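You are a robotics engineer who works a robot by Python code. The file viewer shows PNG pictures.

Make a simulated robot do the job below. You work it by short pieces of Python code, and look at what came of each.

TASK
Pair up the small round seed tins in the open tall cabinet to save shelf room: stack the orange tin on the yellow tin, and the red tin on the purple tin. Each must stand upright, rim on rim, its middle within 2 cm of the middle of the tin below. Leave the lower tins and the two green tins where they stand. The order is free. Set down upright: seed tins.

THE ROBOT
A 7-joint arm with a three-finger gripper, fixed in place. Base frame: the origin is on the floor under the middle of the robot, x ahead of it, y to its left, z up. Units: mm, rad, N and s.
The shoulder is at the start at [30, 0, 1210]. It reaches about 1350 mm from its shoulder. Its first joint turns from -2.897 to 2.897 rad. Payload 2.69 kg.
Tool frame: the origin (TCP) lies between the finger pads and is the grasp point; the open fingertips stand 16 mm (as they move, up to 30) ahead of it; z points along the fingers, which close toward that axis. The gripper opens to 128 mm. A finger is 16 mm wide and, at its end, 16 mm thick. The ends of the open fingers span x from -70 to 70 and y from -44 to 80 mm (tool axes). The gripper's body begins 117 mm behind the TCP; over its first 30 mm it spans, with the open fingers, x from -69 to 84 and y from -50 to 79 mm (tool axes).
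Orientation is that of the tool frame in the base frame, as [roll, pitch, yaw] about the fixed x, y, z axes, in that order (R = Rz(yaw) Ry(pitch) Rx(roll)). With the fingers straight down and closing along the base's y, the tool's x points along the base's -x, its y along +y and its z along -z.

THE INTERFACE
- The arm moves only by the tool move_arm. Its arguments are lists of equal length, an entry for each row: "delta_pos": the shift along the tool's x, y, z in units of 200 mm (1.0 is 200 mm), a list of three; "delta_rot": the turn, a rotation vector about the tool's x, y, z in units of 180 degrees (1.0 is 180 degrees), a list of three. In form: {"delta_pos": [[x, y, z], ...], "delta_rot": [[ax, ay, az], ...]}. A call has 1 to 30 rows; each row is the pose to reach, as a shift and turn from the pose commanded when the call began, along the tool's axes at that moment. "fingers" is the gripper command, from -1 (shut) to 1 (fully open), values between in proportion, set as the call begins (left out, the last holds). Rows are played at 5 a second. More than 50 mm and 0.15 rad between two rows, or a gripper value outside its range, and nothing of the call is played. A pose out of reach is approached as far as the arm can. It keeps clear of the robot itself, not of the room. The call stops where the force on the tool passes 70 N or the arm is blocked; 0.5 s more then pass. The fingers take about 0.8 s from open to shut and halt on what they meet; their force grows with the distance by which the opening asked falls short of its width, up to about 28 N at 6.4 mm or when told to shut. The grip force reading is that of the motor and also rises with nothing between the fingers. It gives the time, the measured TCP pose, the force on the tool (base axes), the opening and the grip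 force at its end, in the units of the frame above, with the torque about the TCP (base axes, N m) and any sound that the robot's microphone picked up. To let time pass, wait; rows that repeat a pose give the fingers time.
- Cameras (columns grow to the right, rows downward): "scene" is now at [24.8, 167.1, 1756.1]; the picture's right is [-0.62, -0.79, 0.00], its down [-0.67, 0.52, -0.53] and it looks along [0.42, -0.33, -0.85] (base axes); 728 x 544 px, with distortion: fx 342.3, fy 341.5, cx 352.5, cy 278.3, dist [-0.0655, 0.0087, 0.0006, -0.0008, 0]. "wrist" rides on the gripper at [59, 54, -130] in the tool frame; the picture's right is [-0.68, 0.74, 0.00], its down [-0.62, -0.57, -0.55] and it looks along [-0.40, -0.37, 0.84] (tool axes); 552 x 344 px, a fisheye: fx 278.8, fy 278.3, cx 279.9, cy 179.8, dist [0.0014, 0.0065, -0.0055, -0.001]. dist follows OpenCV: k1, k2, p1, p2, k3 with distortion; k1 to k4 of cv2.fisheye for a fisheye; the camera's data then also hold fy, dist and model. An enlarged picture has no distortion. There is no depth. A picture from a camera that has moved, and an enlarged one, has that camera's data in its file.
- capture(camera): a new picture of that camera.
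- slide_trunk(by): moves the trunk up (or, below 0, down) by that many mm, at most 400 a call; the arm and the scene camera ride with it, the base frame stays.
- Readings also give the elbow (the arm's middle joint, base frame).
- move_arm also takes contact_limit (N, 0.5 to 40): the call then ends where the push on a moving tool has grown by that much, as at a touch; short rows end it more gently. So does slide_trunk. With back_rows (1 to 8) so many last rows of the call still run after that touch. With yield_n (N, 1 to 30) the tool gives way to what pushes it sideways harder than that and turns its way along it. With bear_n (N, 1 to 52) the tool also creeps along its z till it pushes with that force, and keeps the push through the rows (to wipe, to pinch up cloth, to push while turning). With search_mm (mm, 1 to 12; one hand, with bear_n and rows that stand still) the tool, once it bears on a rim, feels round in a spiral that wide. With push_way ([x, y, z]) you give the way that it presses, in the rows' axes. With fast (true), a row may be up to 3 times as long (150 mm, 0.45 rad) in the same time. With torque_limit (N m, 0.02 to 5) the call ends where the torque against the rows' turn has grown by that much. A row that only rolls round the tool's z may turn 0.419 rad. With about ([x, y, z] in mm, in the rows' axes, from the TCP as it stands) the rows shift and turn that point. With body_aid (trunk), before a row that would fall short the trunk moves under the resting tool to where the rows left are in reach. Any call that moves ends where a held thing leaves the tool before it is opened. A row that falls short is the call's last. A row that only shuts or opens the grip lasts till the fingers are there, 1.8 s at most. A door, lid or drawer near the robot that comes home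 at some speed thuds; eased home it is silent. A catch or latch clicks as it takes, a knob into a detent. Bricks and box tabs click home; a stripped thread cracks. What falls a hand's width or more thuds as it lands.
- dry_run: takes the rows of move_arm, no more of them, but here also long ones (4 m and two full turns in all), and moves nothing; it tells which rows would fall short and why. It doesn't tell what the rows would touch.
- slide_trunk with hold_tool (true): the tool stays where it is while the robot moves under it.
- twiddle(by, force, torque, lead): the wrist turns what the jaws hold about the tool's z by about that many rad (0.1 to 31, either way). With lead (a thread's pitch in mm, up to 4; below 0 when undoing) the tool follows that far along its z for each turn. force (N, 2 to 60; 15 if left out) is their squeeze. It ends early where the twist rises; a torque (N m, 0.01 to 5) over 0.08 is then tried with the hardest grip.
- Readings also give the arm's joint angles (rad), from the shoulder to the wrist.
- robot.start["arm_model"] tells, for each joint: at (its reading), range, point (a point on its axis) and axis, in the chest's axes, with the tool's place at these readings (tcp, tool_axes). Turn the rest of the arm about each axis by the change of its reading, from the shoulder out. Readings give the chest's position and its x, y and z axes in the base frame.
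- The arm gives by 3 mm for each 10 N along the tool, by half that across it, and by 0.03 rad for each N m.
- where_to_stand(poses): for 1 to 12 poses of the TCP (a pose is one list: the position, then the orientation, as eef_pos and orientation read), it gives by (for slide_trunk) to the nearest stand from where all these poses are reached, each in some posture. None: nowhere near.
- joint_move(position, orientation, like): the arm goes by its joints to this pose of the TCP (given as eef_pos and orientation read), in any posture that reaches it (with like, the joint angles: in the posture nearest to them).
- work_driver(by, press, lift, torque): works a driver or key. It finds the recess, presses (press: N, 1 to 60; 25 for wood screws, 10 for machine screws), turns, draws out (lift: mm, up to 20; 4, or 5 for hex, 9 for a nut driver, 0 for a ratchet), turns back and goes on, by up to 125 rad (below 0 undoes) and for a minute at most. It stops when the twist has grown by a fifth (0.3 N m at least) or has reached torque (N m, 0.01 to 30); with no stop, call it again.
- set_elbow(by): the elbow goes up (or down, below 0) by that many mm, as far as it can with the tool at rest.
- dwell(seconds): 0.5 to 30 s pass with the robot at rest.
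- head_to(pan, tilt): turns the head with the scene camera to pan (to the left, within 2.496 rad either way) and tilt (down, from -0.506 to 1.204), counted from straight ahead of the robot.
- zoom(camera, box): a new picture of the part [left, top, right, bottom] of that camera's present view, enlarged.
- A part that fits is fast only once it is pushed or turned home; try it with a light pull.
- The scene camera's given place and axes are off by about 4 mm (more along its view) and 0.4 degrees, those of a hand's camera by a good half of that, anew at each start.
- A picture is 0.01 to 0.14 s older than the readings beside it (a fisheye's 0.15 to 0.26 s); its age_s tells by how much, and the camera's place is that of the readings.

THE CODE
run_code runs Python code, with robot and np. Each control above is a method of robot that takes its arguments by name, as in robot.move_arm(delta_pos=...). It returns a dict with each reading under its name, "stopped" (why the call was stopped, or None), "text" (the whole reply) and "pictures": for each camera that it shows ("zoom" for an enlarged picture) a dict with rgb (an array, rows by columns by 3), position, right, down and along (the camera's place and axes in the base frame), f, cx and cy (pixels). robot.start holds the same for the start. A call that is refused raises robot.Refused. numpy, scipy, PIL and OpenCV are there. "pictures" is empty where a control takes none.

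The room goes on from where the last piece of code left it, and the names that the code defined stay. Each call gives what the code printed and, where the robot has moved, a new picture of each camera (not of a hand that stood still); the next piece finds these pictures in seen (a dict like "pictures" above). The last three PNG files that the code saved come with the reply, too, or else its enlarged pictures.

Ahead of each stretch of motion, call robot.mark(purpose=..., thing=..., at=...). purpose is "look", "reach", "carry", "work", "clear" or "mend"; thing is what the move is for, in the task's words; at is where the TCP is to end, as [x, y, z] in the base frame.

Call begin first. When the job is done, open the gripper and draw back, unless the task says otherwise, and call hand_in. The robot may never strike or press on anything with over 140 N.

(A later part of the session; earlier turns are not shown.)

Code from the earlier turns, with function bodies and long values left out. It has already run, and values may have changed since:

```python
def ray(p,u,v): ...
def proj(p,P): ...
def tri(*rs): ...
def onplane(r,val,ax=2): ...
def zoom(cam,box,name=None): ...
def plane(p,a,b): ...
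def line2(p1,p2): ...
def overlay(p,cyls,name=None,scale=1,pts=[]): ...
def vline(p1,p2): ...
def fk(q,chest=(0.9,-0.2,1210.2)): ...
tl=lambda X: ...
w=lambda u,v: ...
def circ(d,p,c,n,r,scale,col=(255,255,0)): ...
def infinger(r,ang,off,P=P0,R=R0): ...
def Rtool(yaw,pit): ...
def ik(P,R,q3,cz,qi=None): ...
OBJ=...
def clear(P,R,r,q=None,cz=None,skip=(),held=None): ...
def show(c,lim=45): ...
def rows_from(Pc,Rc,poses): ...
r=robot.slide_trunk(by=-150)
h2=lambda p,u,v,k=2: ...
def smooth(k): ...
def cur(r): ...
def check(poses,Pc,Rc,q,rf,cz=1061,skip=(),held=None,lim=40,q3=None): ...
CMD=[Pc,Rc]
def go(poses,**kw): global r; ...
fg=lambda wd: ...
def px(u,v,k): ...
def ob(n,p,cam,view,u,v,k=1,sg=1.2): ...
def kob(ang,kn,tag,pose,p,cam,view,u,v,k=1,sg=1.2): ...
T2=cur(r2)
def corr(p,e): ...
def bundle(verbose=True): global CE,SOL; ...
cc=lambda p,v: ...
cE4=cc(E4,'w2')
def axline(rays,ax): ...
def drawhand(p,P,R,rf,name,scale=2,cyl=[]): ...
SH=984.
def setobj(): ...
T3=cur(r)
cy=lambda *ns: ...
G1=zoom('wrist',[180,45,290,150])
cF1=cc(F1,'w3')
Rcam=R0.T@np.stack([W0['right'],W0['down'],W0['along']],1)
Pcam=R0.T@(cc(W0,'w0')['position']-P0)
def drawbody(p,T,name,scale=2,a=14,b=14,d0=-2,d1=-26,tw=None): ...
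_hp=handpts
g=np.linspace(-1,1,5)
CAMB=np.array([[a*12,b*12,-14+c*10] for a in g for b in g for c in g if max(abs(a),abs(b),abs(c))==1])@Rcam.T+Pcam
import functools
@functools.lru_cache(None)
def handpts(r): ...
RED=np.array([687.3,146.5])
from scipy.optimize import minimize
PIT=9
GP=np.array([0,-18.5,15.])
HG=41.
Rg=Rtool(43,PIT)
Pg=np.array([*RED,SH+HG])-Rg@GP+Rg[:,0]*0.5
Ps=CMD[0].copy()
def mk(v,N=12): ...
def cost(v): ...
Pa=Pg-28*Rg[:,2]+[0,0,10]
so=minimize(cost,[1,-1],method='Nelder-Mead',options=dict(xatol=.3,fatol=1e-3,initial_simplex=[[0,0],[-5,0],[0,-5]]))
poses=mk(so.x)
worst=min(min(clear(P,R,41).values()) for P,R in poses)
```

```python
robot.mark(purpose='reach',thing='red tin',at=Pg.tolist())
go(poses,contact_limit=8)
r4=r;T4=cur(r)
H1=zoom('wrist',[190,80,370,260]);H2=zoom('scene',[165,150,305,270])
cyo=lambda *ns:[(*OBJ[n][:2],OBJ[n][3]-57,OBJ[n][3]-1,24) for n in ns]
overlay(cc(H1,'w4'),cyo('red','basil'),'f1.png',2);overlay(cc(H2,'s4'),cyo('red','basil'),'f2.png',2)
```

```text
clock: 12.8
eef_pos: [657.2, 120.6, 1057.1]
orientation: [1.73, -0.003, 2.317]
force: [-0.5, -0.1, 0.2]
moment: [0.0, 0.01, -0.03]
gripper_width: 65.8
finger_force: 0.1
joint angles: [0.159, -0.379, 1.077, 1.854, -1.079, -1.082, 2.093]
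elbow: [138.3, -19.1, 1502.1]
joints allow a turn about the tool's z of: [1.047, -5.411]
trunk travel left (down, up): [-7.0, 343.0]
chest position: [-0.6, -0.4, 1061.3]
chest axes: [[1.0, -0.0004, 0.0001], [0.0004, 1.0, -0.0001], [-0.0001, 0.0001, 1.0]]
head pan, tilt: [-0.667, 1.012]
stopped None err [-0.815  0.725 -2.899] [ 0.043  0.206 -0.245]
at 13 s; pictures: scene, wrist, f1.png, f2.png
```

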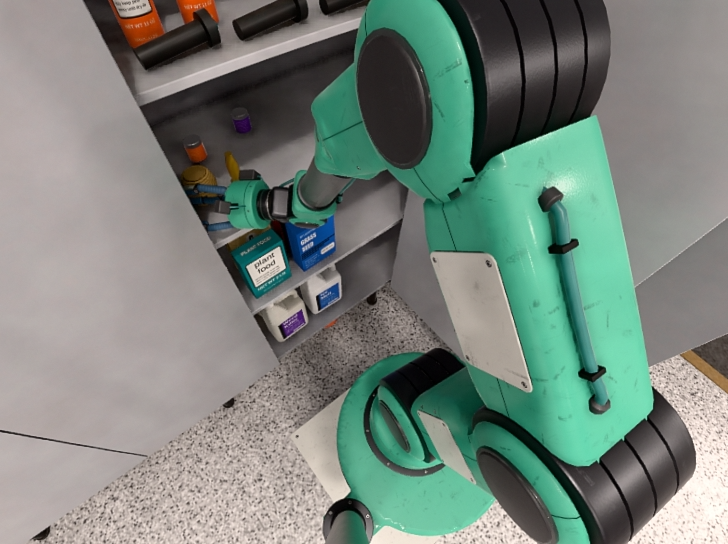

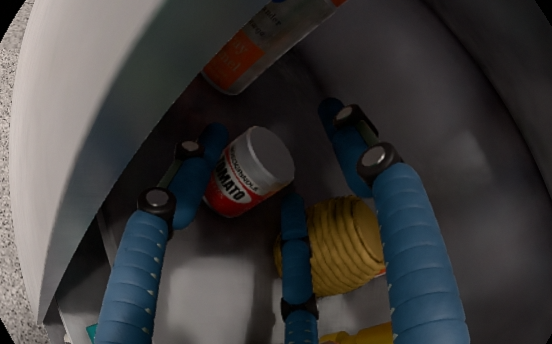

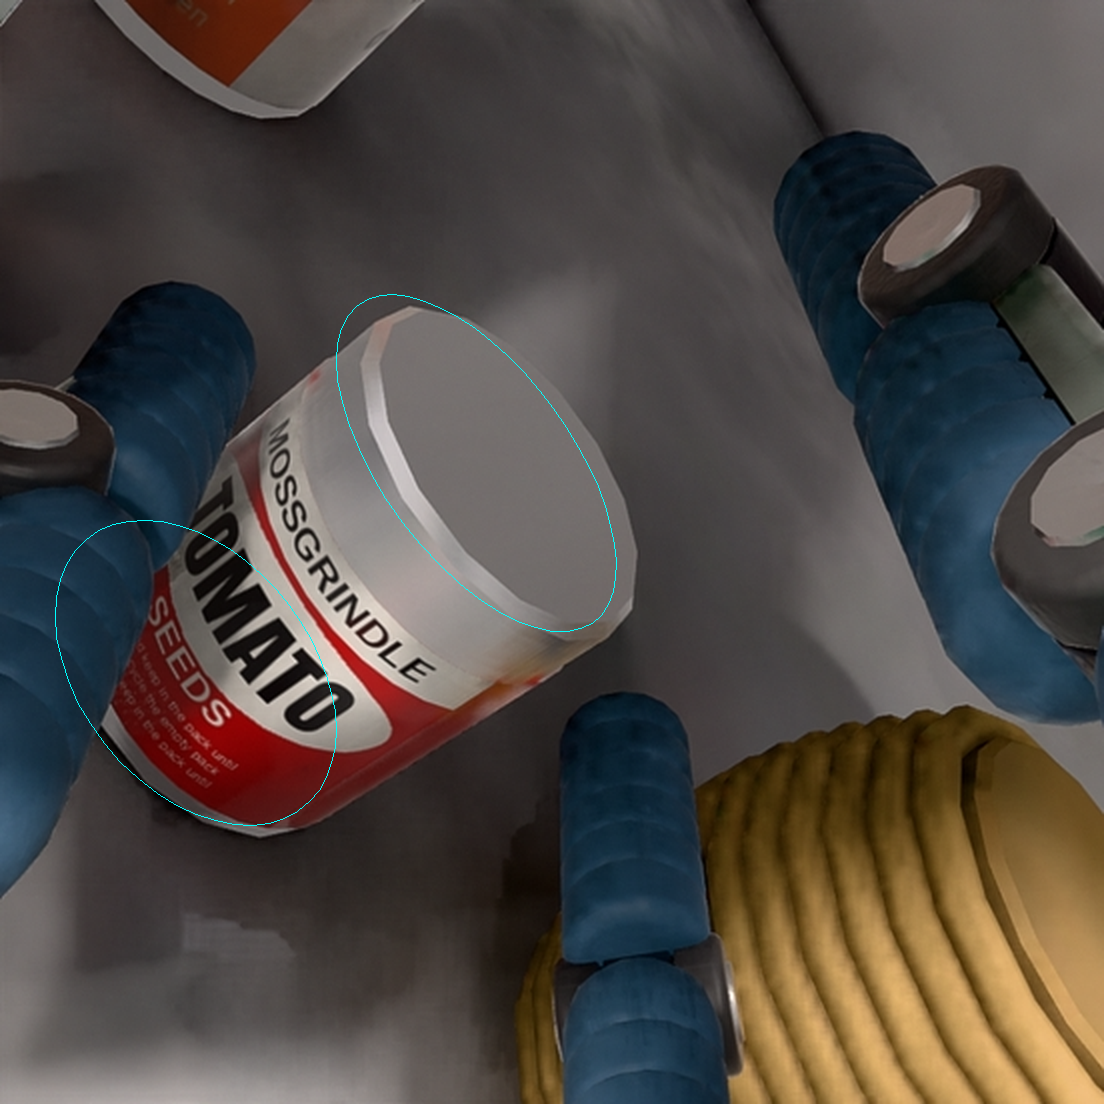

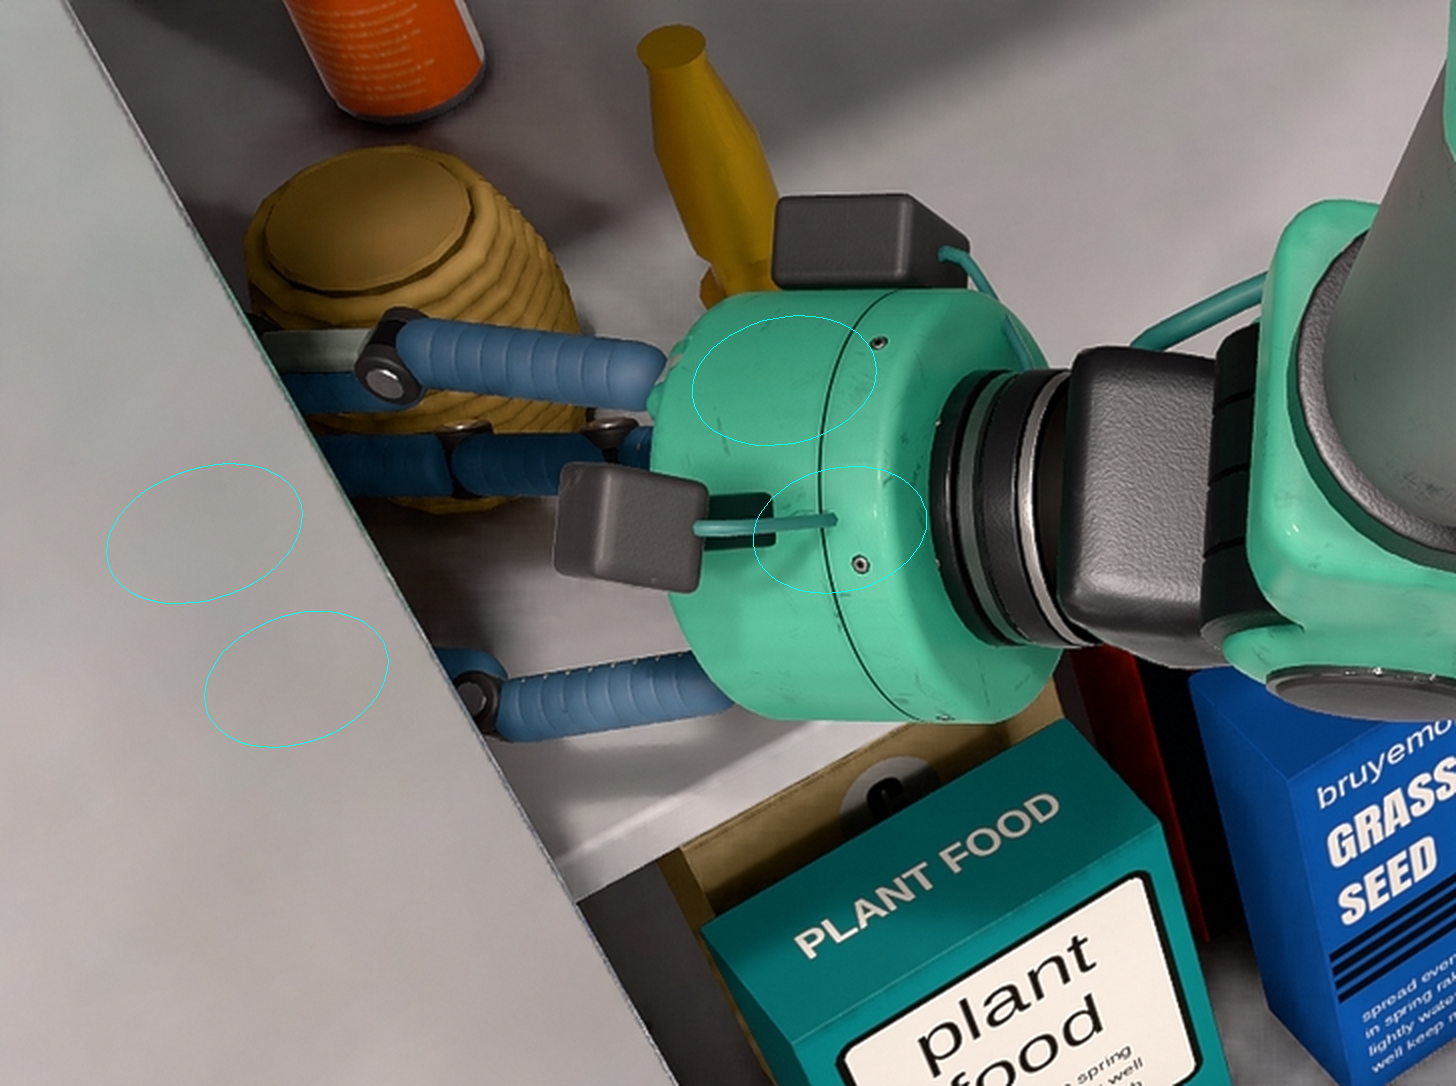

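```python
cH1=cc(H1,'w4')
print('red',onplane(h2(cH1,504,461),1041.8),tri(h2(cH1,504,461),h2(cc(G1,'w3'),812,360)))
for uv in [(100,735),(170,800),(262,837),(300,828)]: print(onplane(h2(cH1,*uv),SH+0.5))
print('bottle');
for uv in [(92,0),(175,78),(255,118),(305,115)]: print(onplane(h2(cH1,*uv),SH+0.5))
H3=zoom('wrist',[130,60,420,340]);cH3=cc(H3,'w4');cH3['rgb']=(255*(H3['rgb']/255.)**0.7).astype(np.uint8)
drawbody(cH3,T4,'g1.png',tw=[(SH+2,31),(SH+38,42),(SH+58,39),(SH+77,26)])
Rn=onplane(h2(cH1,504,461),1041.8)
print('in tool',T4[1].T@(Rn-T4[0]))
```

```text
red [ 689.204  145.696 1041.8  ] (array([ 694.265,  148.096, 1039.116]), [0.4, 0.4])
[665.104 138.604 984.5  ]
[672.124 128.379 984.5  ]
[685.173 120.864 984.5  ]
[692.785 120.937 984.5  ]
bottle
[725.864 279.703 984.5  ]
[739.438 266.264 984.5  ]
[758.441 262.329 984.5  ]
[775.979 267.97  984.5  ]
in tool [-3.345 -8.67  42.448]
at 13 s; pictures: g1.png
```

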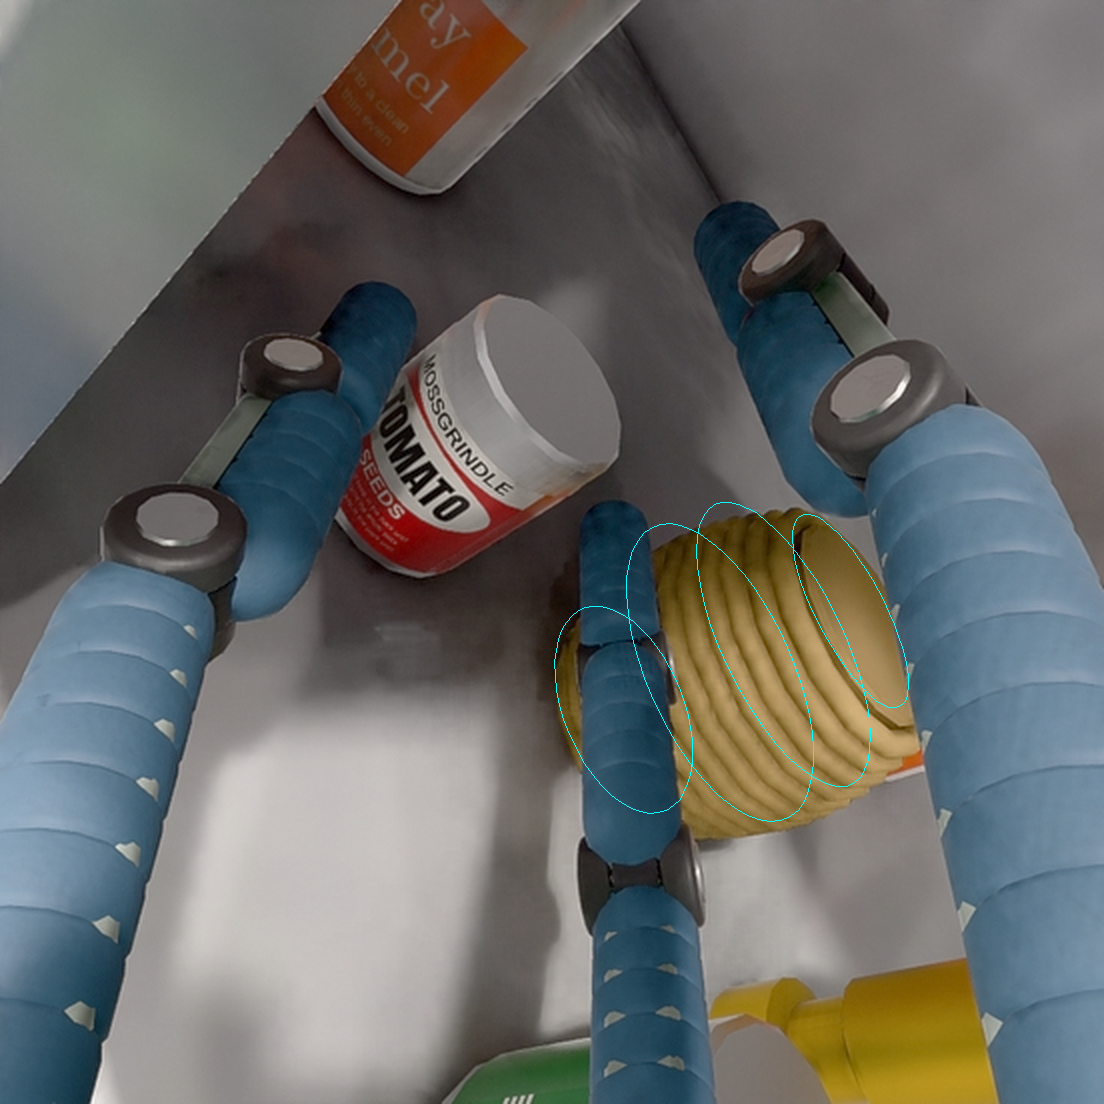

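```python
print(T4[1].T@(cH1['position']-T4[0]),T3[1].T@(cF1['position']-T3[0]),T2[1].T@(cE4['position']-T2[0]))
OBJ['bottle']=[756,296,35,1200]
RED=Rn[:2].copy();OBJ['red'][:2]=RED;OBJ['twine'][:2]=[745.5,67.3]
Pg=np.array([*RED,SH+HG+0.5])-Rg@GP+Rg[:,0]*0.0
print(Pg,show(clear(Pg,Rg,41)))
Ps=CMD[0].copy();d=Rg.T@(Pg-Ps);print(d)
poses=[(Ps+Rg@(d*[smooth(k*2.5),k*k,k]),Rg) for k in np.linspace(0,1,8)[1:]]
check(poses,*CMD,r['joint angles'],41,lim=25)
robot.mark(purpose='reach',thing='red tin',at=Pg.tolist())
go(poses,contact_limit=6)
r5=r;T5=cur(r)
I1=zoom('wrist',[190,80,390,280]);I2=zoom('scene',[165,150,305,270])
overlay(cc(I1,'w5'),cyo('red'),'f1.png',2);overlay(cc(I2,'s5'),cyo('basil'),'f2.png',2)
```

```text
[  58.418   56.732 -131.36 ] [  59.      55.765 -130.946] [  59.42    54.606 -129.513]
[ 680.486  137.566 1046.119] {'twine': 1.8, 'red': 3.2, 'basil': 5.1, 'ldoor': 6.1, 'shelf': 28.2}
[-2.387 -9.251 30.32 ]
0 [ 662.  122. 1059.] 4 0.000 [ 0.15 -0.37  1.08  1.85 -1.07 -1.08  2.09] True {'basil': 5.1, 'red': 5.3, 'twine': 11.3, 'ldoor': 16.6}
1 [ 665.  124. 1058.] 5 0.000 [ 0.15 -0.36  1.08  1.84 -1.07 -1.08  2.09] True {'basil': 4.6, 'red': 4.8, 'twine': 9.9, 'ldoor': 18.6}
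2 [ 669.  127. 1056.] 4 0.000 [ 0.14 -0.36  1.08  1.83 -1.06 -1.08  2.08] True {'red': 4.1, 'basil': 4.5, 'twine': 7.8, 'ldoor': 19.6}
3 [ 672.  129. 1054.] 5 0.000 [ 0.13 -0.35  1.08  1.83 -1.05 -1.07  2.08] True {'red': 3.4, 'basil': 4.6, 'twine': 5.9, 'ldoor': 16.9}
4 [ 675.  132. 1052.] 5 0.000 [ 0.13 -0.34  1.08  1.82 -1.04 -1.07  2.07] True {'red': 3.2, 'twine': 4.2, 'basil': 4.6, 'ldoor': 13.1}
5 [ 678.  135. 1049.] 5 0.000 [ 0.12 -0.33  1.08  1.81 -1.04 -1.07  2.07] True {'twine': 2.8, 'red': 3.2, 'basil': 4.8, 'ldoor': 9.4}
6 [ 680.  138. 1046.] 5 0.000 [ 0.11 -0.32  1.08  1.81 -1.03 -1.07  2.06] True {'twine': 1.8, 'red': 3.2, 'basil': 5.1, 'ldoor': 6.1}
clock: 14.6
eef_pos: [680.3, 137.9, 1044.8]
orientation: [1.73, -0.003, 2.317]
force: [0.6, -0.3, 0.4]
moment: [-0.01, 0.02, -0.01]
gripper_width: 65.8
finger_force: 0.1
joint angles: [0.11, -0.325, 1.091, 1.799, -1.026, -1.066, 2.065]
elbow: [166.9, -14.1, 1490.9]
joints allow a turn about the tool's z of: [1.047, -5.236]
trunk travel left (down, up): [-7.0, 343.0]
chest position: [-0.3, -0.5, 1061.2]
chest axes: [[1.0, -0.0004, -0.0001], [0.0004, 1.0, 0.0], [0.0001, 0.0, 1.0]]
head pan, tilt: [-0.665, 1.012]
stopped None err [-0.186  0.334 -1.319] [ 0.043  0.206 -0.245]
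at 15 s; pictures: scene, wrist, f1.png, f2.png
```

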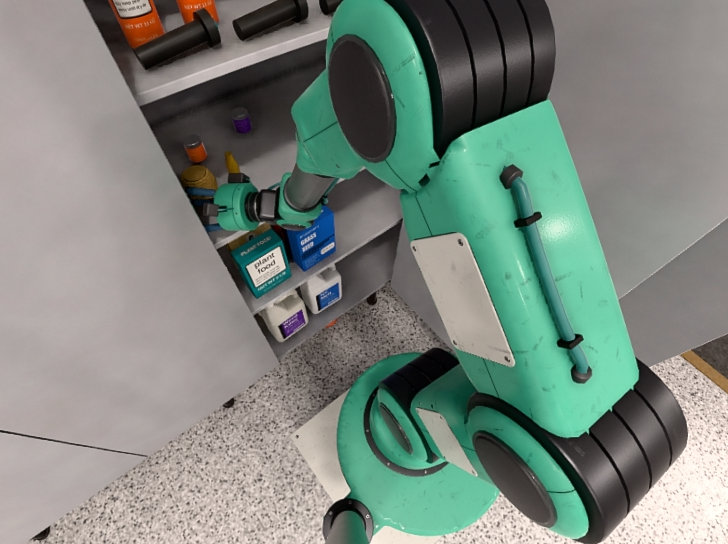

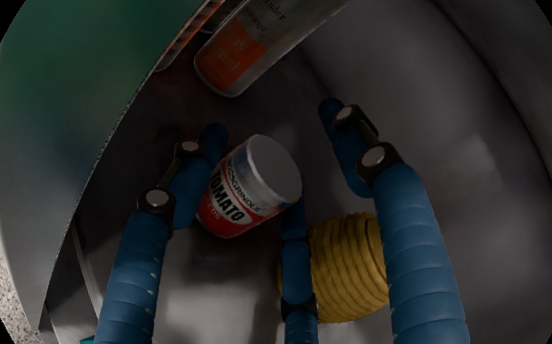

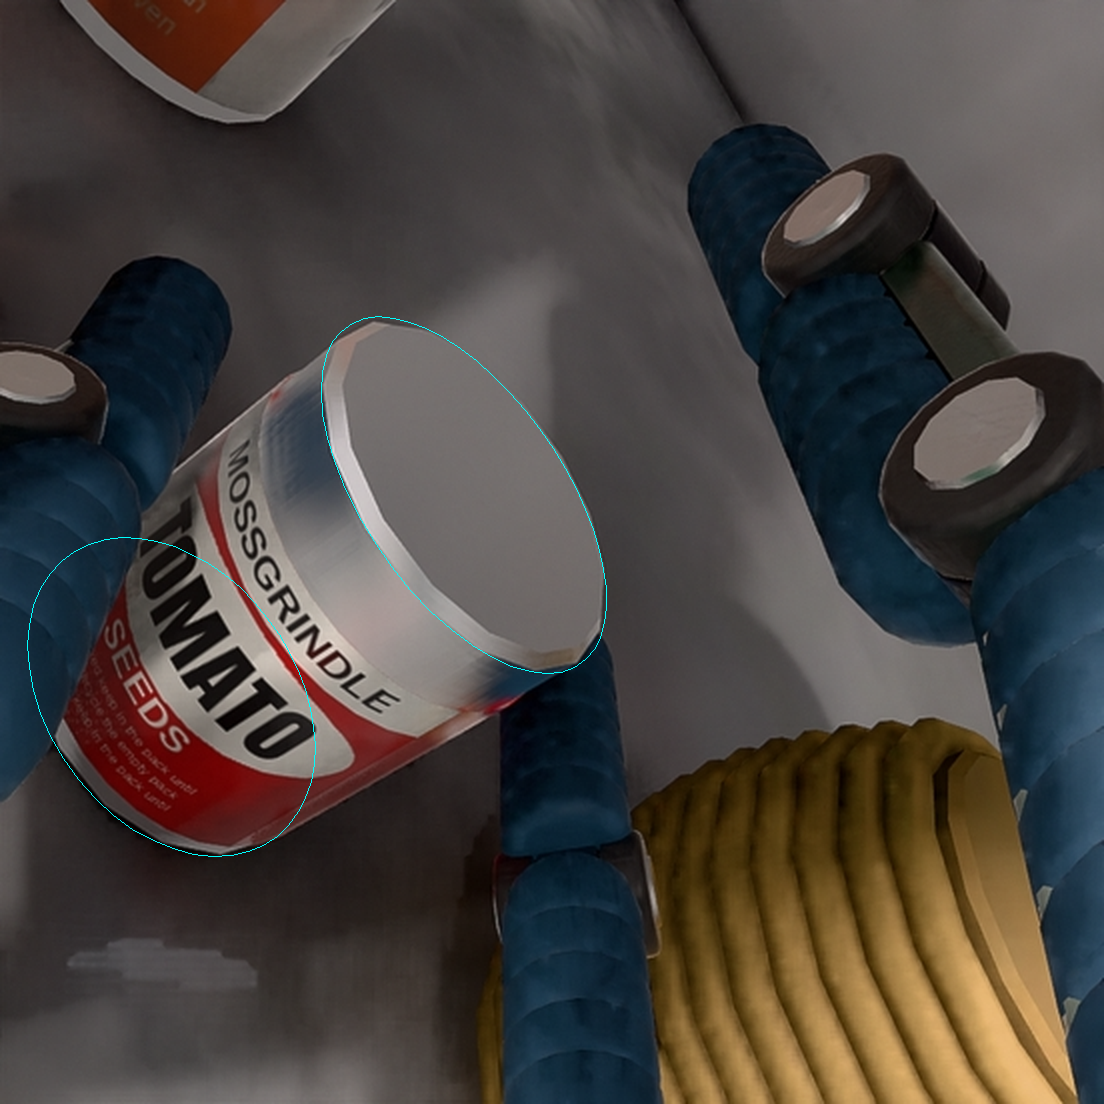

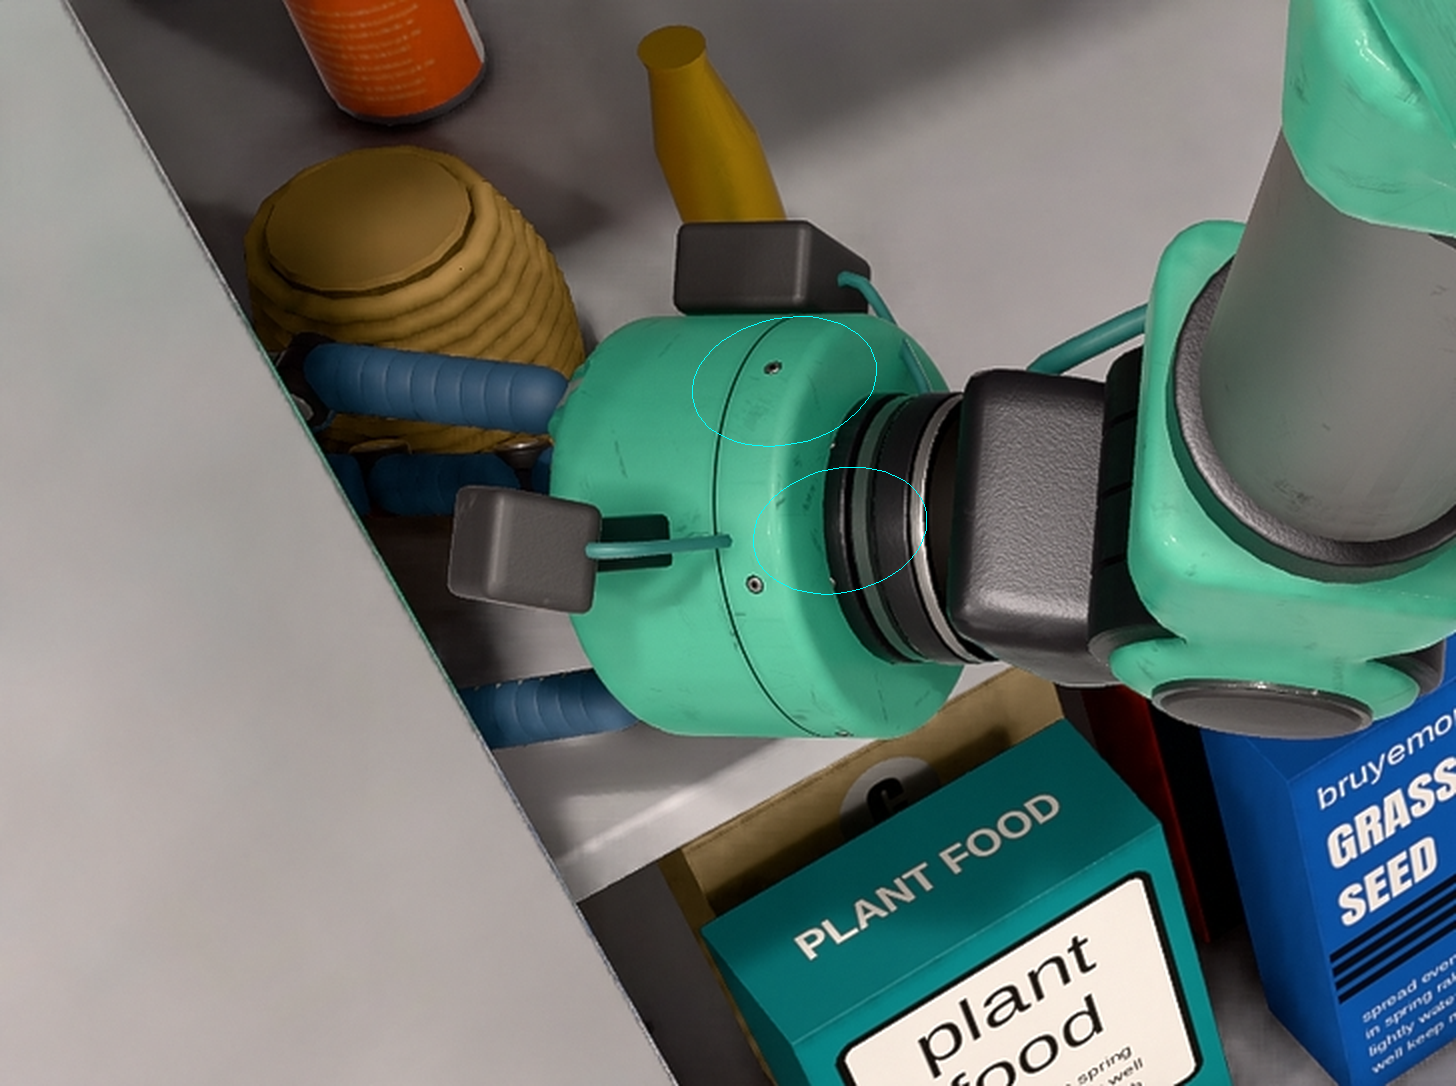

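```python
go([tuple(CMD)],fingers=fg(52))
r6=r;T6=cur(r)
J1=zoom('wrist',[190,80,390,280]);overlay(cc(J1,'w5'),cyo('red'),'f1.png',2)
```

```text
clock: 15.4
eef_pos: [680.8, 138.8, 1046.0]
orientation: [1.73, -0.003, 2.317]
force: [0.1, -0.2, -0.3]
mean force: [0.0, -0.45, -0.03]
moment: [0.0, 0.02, 0.0]
gripper_width: 54.1
finger_force: 6.3
joint angles: [0.11, -0.326, 1.089, 1.801, -1.026, -1.065, 2.066]
elbow: [163.5, -11.8, 1488.8]
joints allow a turn about the tool's z of: [1.047, -5.236]
trunk travel left (down, up): [-7.0, 343.0]
chest position: [-0.4, -0.5, 1061.3]
chest axes: [[1.0, -0.0004, -0.0001], [0.0004, 1.0, 0.0], [0.0001, 0.0, 1.0]]
head pan, tilt: [-0.665, 1.012]
stopped None err [ 0.314  1.234 -0.119] [ 0.043  0.206 -0.245]
at 15 s; pictures: scene, wrist, f1.png
```

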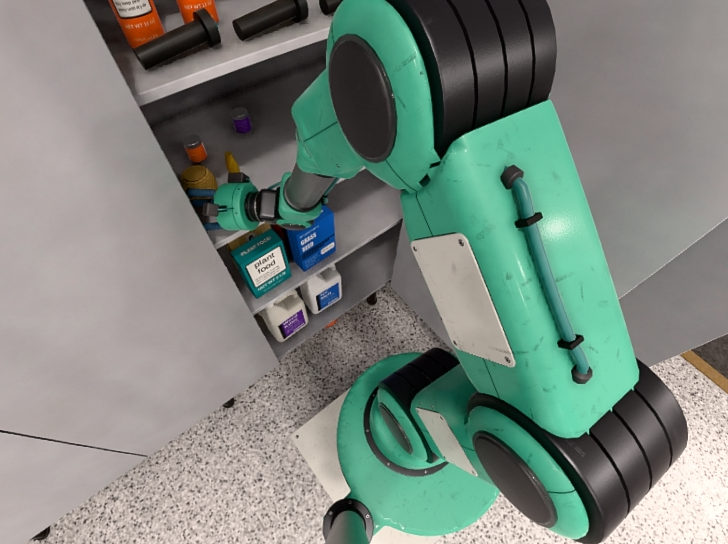

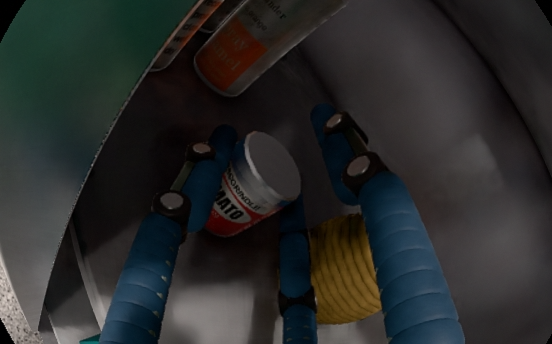

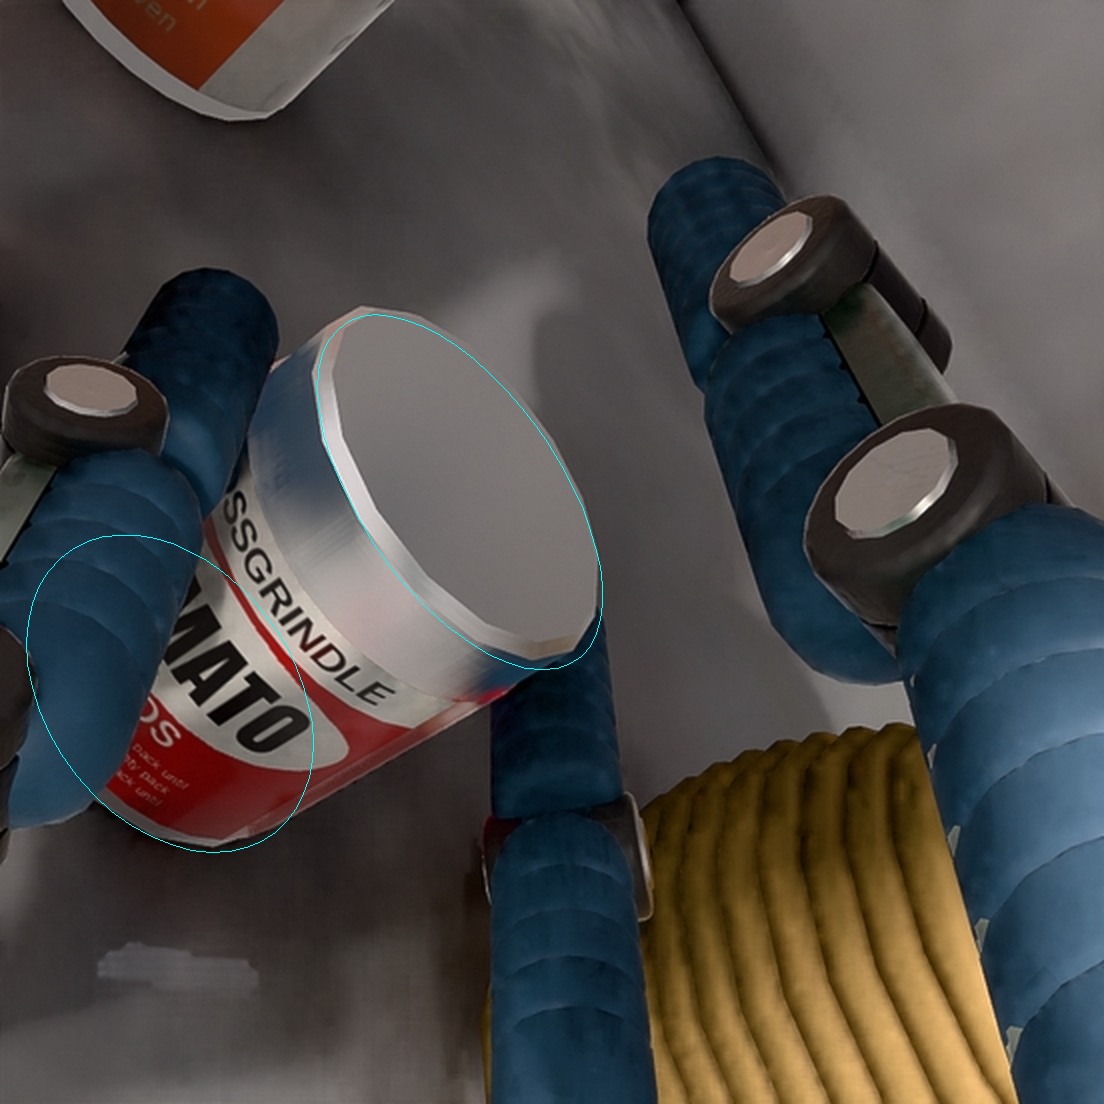

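```python
from scipy.interpolate import PchipInterpolator
def path(wps,N,ease=0.7):
    W=np.array(wps,float);dd=np.sqrt((np.diff(W[:,:3],axis=0)**2).sum(1)+(np.diff(W[:,3])*3)**2);u=np.r_[0,np.cumsum(dd)]/dd.sum()
    f=PchipInterpolator(u,W);k=np.linspace(0,1,N+1)[1:]
    return [(v[:3],Rtool(v[3],v[4] if len(v)>4 else PIT)) for v in f(ease*smooth(k)+(1-ease)*k)]
GP=np.array([0,-17.5,15.5]);HG=41.5
for yaw in (0,15,25,40):
    R=Rtool(yaw,PIT);P=np.array([*SOL['purple'][:2],1042+HG+15])-R@GP
    for q3 in (0.7,0.9,1.1,1.3):
        q,ok=ik(P,R,q3,1061);print(yaw,P.round(),q.round(2),ok,show(clear(P,R,35,q,1061,('red',),HG),60))
wps=[[*CMD[0],43],[668,126,1080,43],[645,85,1128,40],[645,0,1138,30],[680,-110,1135,20],[790,-160,1125,15]]
poses=path(wps,20)
check(poses,*CMD,r['joint angles'],35,skip=('red',),held=HG,lim=45)
```

```text
0 [ 921. -145. 1118.] [ 0.23  0.08  0.7   1.6  -0.37 -0.69  1.82] True {'purple': 15.1, 'upper': 19.2}
0 [ 921. -145. 1118.] [ 0.23 -0.03  0.9   1.46 -0.39 -0.64  1.85] True {'purple': 15.1, 'upper': 27.5}
0 [ 921. -145. 1118.] [ 0.23 -0.14  1.1   1.31 -0.42 -0.58  1.89] True {'purple': 15.1, 'upper': 37.1}
0 [ 921. -145. 1118.] [ 0.23 -0.25  1.3   1.15 -0.47 -0.52  1.95] True {'purple': 15.1, 'upper': 47.3}
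15 [ 922. -148. 1118.] [ 0.34  0.13  0.7   1.52 -0.88 -0.81  2.16] True {'upper': 14.7, 'purple': 15.1}
15 [ 922. -148. 1118.] [ 0.34  0.02  0.9   1.38 -0.92 -0.78  2.21] True {'purple': 15.1, 'upper': 23.0}
15 [ 922. -148. 1118.] [ 0.34 -0.08  1.1   1.23 -0.97 -0.74  2.28] True {'purple': 15.1, 'upper': 32.6}
15 [ 922. -148. 1118.] [ 0.34 -0.18  1.3   1.06 -1.03 -0.71  2.37] True {'purple': 15.1, 'upper': 43.6}
25 [ 923. -150. 1118.] [ 0.39  0.18  0.7   1.44 -1.14 -0.93  2.31] True {'upper': 6.5, 'purple': 15.1}
25 [ 923. -150. 1118.] [ 0.39  0.08  0.9   1.29 -1.17 -0.91  2.37] True {'purple': 15.1, 'upper': 15.2}
25 [ 923. -150. 1118.] [ 0.39 -0.02  1.1   1.13 -1.22 -0.89  2.44] True {'purple': 15.1, 'upper': 25.6}
25 [ 923. -150. 1118.] [ 0.39 -0.11  1.3   0.95 -1.27 -0.87  2.52] True {'purple': 15.1, 'upper': 37.6}
40 [ 924. -153. 1118.] [ 0.45  0.28  0.7   1.26 -1.43 -1.14  2.47] True {'upper': -14.3, 'purple': 15.1}
40 [ 924. -153. 1118.] [ 0.45  0.19  0.9   1.1  -1.45 -1.14  2.53] True {'upper': -3.7, 'purple': 15.1}
40 [ 924. -153. 1118.] [ 0.45  0.1   1.1   0.92 -1.48 -1.13  2.6 ] True {'upper': 9.2, 'purple': 15.1}
40 [ 924. -153. 1118.] [ 0.45  0.03  1.3   0.73 -1.52 -1.13  2.68] True {'purple': 15.1, 'upper': 24.4}
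0 [ 678.  136. 1054.] 9 0.000 [ 0.12 -0.35  1.09  1.81 -1.04 -1.06  2.08] True {'twine': 7.8, 'ldoor': 8.8, 'basil': 8.9, 'shelf': 9.3}
1 [ 673.  132. 1066.] 13 0.000 [ 0.13 -0.38  1.09  1.81 -1.06 -1.05  2.11] True {'twine': 9.6, 'ldoor': 14.1, 'basil': 15.6, 'shelf': 21.1}
2 [ 668.  126. 1080.] 16 0.000 [ 0.14 -0.42  1.09  1.82 -1.09 -1.05  2.15] True {'twine': 12.5, 'ldoor': 22.2, 'basil': 25.0, 'shelf': 35.1}
3 [ 660.  116. 1097.] 21 0.007 [ 0.16 -0.47  1.09  1.83 -1.13 -1.04  2.19] True {'twine': 18.3, 'ldoor': 22.8, 'basil': 35.4}
4 [ 650.  103. 1116.] 25 0.019 [ 0.19 -0.52  1.09  1.85 -1.16 -1.03  2.24] True {'ldoor': 22.7, 'twine': 30.9}
5 [ 645.   85. 1128.] 22 0.027 [ 0.23 -0.56  1.09  1.86 -1.18 -1.02  2.27] True {'twine': 29.9, 'ldoor': 34.2}
6 [ 645.   63. 1133.] 23 0.042 [ 0.26 -0.58  1.09  1.86 -1.18 -1.01  2.28] True {'twine': 27.7, 'basil': 36.7}
7 [ 645.   35. 1136.] 28 0.060 [ 0.3  -0.6   1.09  1.87 -1.17 -1.    2.28] True {'twine': 31.8, 'basil': 33.2}
8 [ 645.    7. 1138.] 29 0.061 [ 0.34 -0.61  1.09  1.88 -1.15 -0.98  2.28] True {'basil': 34.9, 'nozzle': 42.3, 'twine': 42.9}
9 [ 647.  -22. 1138.] 29 0.050 [ 0.39 -0.6   1.09  1.88 -1.15 -0.98  2.28] True {'nozzle': 33.2, 'basil': 34.9}
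10 [ 654.  -53. 1137.] 31 0.048 [ 0.43 -0.59  1.09  1.86 -1.14 -0.98  2.27] True {'nozzle': 31.6, 'basil': 35.7}
11 [ 664.  -81. 1136.] 30 0.043 [ 0.46 -0.56  1.09  1.83 -1.13 -0.97  2.27] True {'nozzle': 39.1}
12 [ 676. -104. 1135.] 26 0.035 [ 0.48 -0.53  1.09  1.8  -1.12 -0.96  2.26] True {}
13 [ 689. -119. 1134.] 20 0.026 [ 0.49 -0.5   1.09  1.77 -1.1  -0.95  2.26] True {}
14 [ 706. -132. 1133.] 22 0.022 [ 0.48 -0.46  1.09  1.73 -1.08 -0.93  2.25] True {}
15 [ 726. -143. 1131.] 23 0.018 [ 0.48 -0.42  1.09  1.69 -1.05 -0.91  2.24] True {}
16 [ 746. -150. 1129.] 22 0.013 [ 0.47 -0.38  1.09  1.64 -1.04 -0.9   2.24] True {}
17 [ 764. -155. 1127.] 19 0.009 [ 0.46 -0.35  1.09  1.6  -1.02 -0.88  2.24] True {}
18 [ 779. -158. 1126.] 15 0.006 [ 0.45 -0.32  1.09  1.57 -1.01 -0.87  2.23] True {}
19 [ 790. -160. 1125.] 11 0.003 [ 0.44 -0.3   1.09  1.55 -1.   -0.86  2.23] True {}
at 15 s; pictures: none, as the robot has not moved
```

```python
wps=[[*CMD[0],43],[668,126,1080,43],[645,85,1128,40],[645,0,1138,28],[680,-112,1135,14],[810,-165,1124,5]]
poses=path(wps,21)
print([show(clear(P,R,35,None,None,('red',),HG),25) for P,R in poses])
robot.mark(purpose='carry',thing='red tin',at=[921,-146,1103])
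go(poses,fingers=fg(48))
r7=r;T7=cur(r)
K1=zoom('wrist',[170,60,370,260]);K2=zoom('scene',[180,90,330,230])
overlay(cc(K1,'w7'),cyo('purple'),'f1.png',2);overlay(cc(K2,'s7'),cyo('purple','orange','basil'),'f2.png',2)
```

```text
[{'twine': 7.8, 'ldoor': 8.8, 'basil': 8.9, 'shelf': 9.3}, {'twine': 9.6, 'ldoor': 14.1, 'basil': 15.6, 'shelf': 21.0}, {'twine': 12.4, 'ldoor': 22.0, 'basil': 24.9}, {'twine': 18.1, 'ldoor': 22.9}, {'ldoor': 22.6}, {}, {}, {}, {}, {}, {}, {}, {}, {}, {}, {}, {}, {}, {}, {}, {}]
clock: 20.1
eef_pos: [807.6, -164.9, 1122.4]
orientation: [1.731, -0.002, 1.657]
force: [-0.1, -0.1, -0.3]
moment: [-0.04, 0.01, 0.02]
gripper_width: 54.0
finger_force: 16.2
joint angles: [0.36, -0.22, 0.932, 1.667, -0.675, -0.752, 2.025]
elbow: [172.3, -52.6, 1505.4]
joints allow a turn about the tool's z of: [1.047, -5.236]
trunk travel left (down, up): [-7.0, 343.0]
chest position: [0.5, 0.7, 1056.0]
chest axes: [[1.0, -0.0004, 0.0001], [0.0004, 1.0, 0.0], [-0.0001, 0.0, 1.0]]
head pan, tilt: [-0.665, 1.012]
stopped None err [-2.4  0.1 -1.6] [ 0.099  0.188 -0.061]
at 20 s; pictures: scene, wrist, f1.png, f2.png
```

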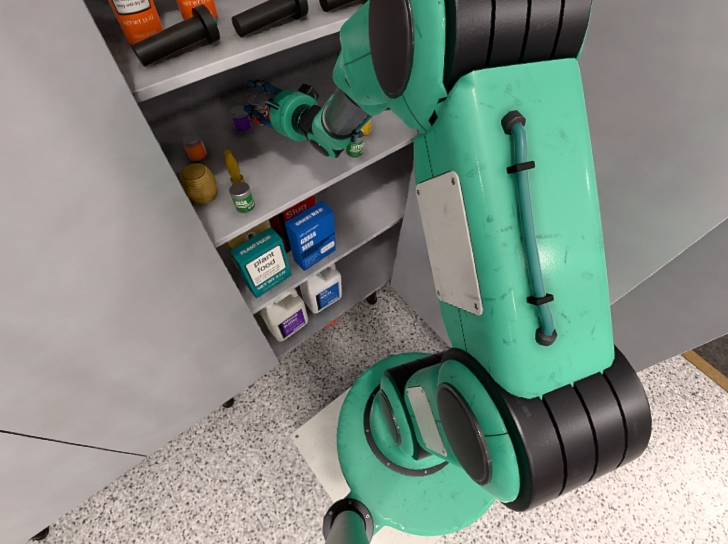

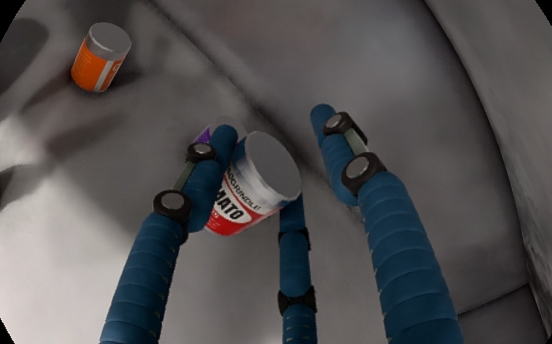

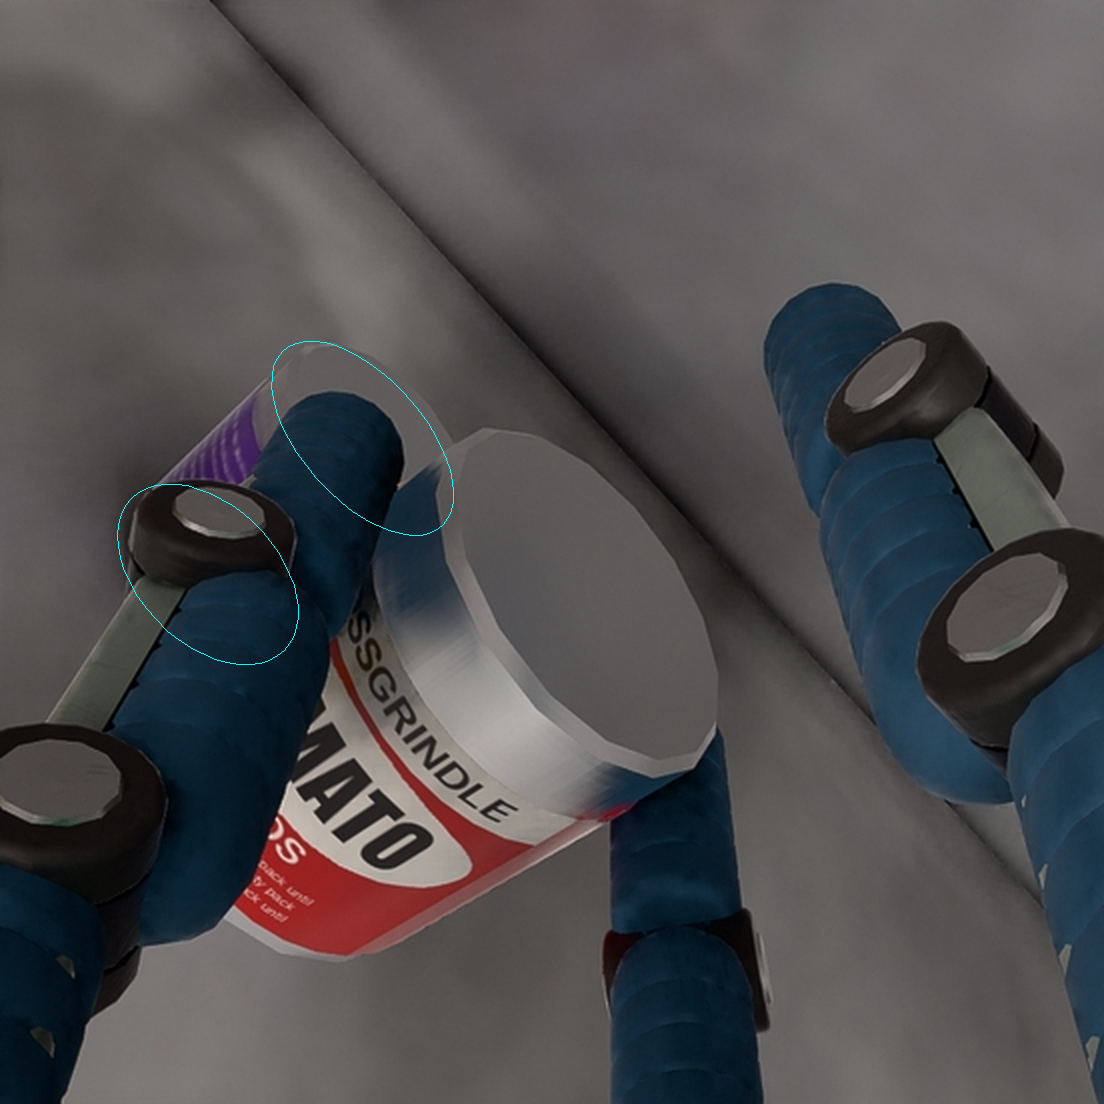

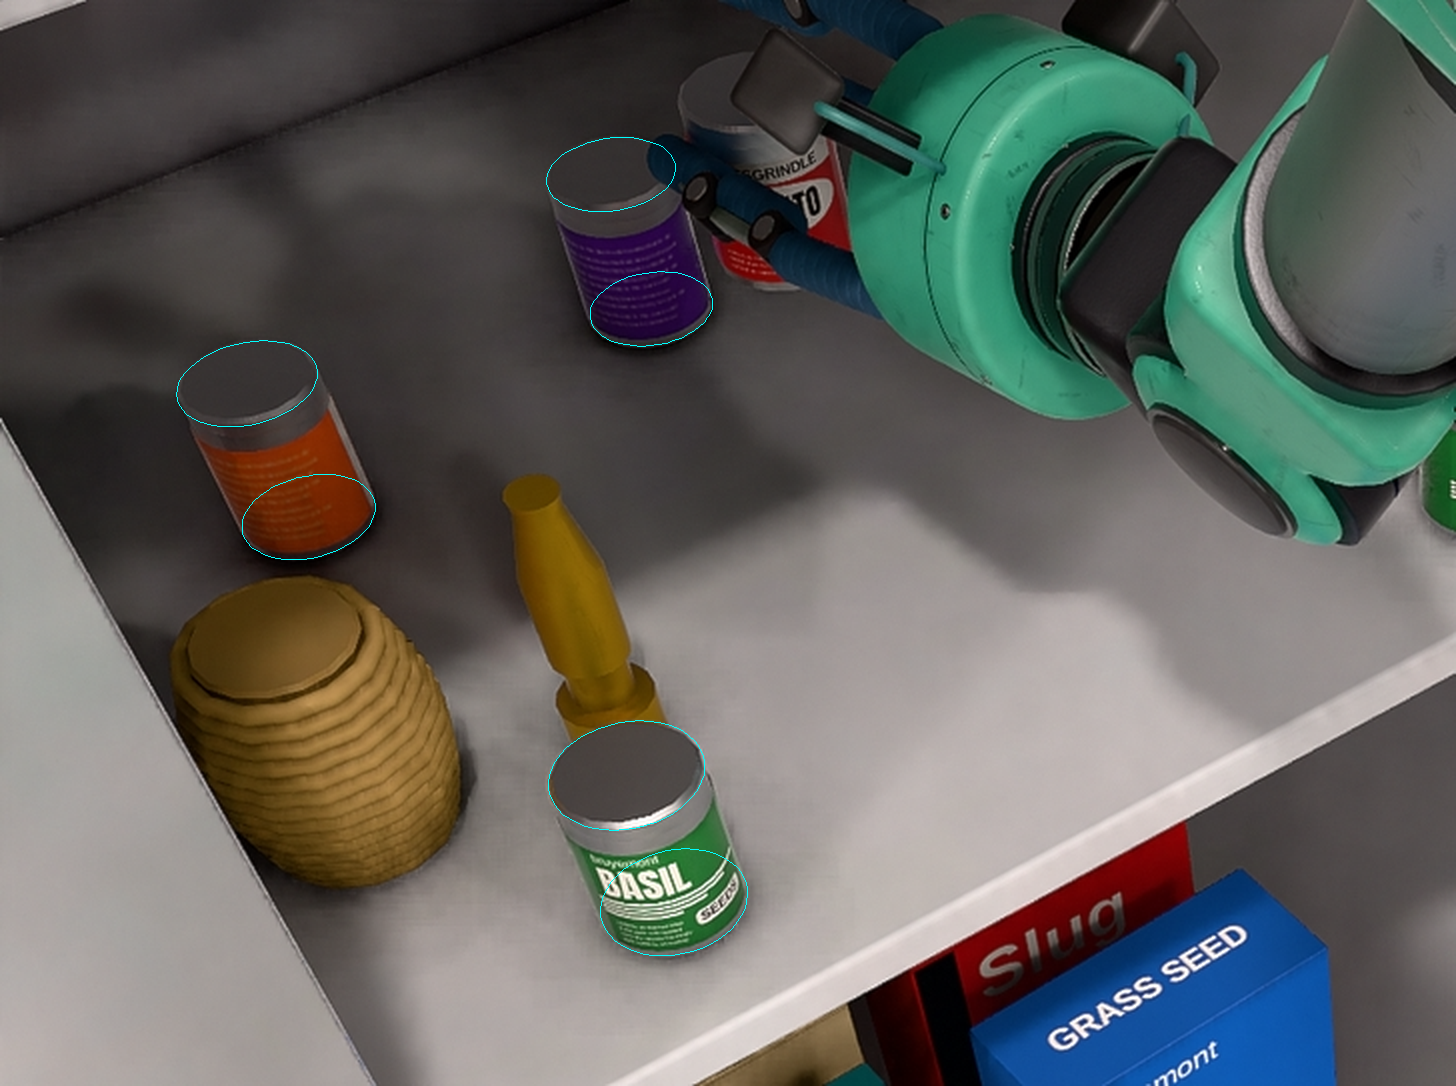

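```python
K3=zoom('wrist',[60,15,145,100]);overlay(cc(K3,'w7'),cyo('orange'),'g1.png',2)
# held tin in the tool frame, from the picture taken at the grasp
lid=onplane(h2(cc(J1,'w5'),464,476),1042.6);LID=T6[1].T@(lid-T6[0]);print(lid,LID)
l7=T7[0]+T7[1]@LID
overlay(cc(K1,'w7'),[(*l7[:2],l7[2]-57,l7[2]-1,24)],'f1.png',2);overlay(cc(K2,'s7'),[(*l7[:2],l7[2]-57,l7[2]-1,24)],'f2.png',2)
Rp=Rtool(5,PIT);Pp=np.array([934.8,-145.5,1042+58])-Rp@LID;print(Pp)
poses=path([[*CMD[0],5],[*(Pp+[-25,-3,16]),5],[*(Pp+[1,0,9]),5]],7,0.9)
check(poses,*CMD,r['joint angles'],35,cz=1058,skip=('red',),held=HG,q3=0.75)
```

```text
[ 685.484  145.984 1042.6  ] [ 2.085 -2.045  8.751]
[ 926.69  -148.303 1103.389]
0 [ 818. -164. 1124.] 8 0.000 [ 0.35 -0.09  0.75  1.77 -0.63 -0.79  1.97] True {}
1 [ 835. -161. 1124.] 17 0.000 [ 0.34 -0.07  0.75  1.74 -0.62 -0.78  1.97] True {}
2 [ 857. -157. 1123.] 23 0.000 [ 0.32 -0.03  0.75  1.69 -0.6  -0.76  1.97] True {'purple': 27.6}
3 [ 882. -154. 1121.] 25 0.000 [ 0.3   0.    0.75  1.64 -0.59 -0.74  1.96] True {'purple': 18.1}
4 [ 904. -151. 1119.] 22 0.000 [ 0.28  0.04  0.75  1.59 -0.58 -0.72  1.96] True {'purple': 16.1, 'upper': 31.5}
5 [ 920. -149. 1115.] 17 0.000 [ 0.27  0.07  0.75  1.55 -0.57 -0.71  1.96] True {'purple': 11.8, 'upper': 23.5}
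6 [ 928. -148. 1112.] 8 0.000 [ 0.27  0.08  0.75  1.53 -0.56 -0.71  1.96] True {'purple': 9.3, 'upper': 20.6}
at 20 s; pictures: g1.png, f1.png, f2.png
```

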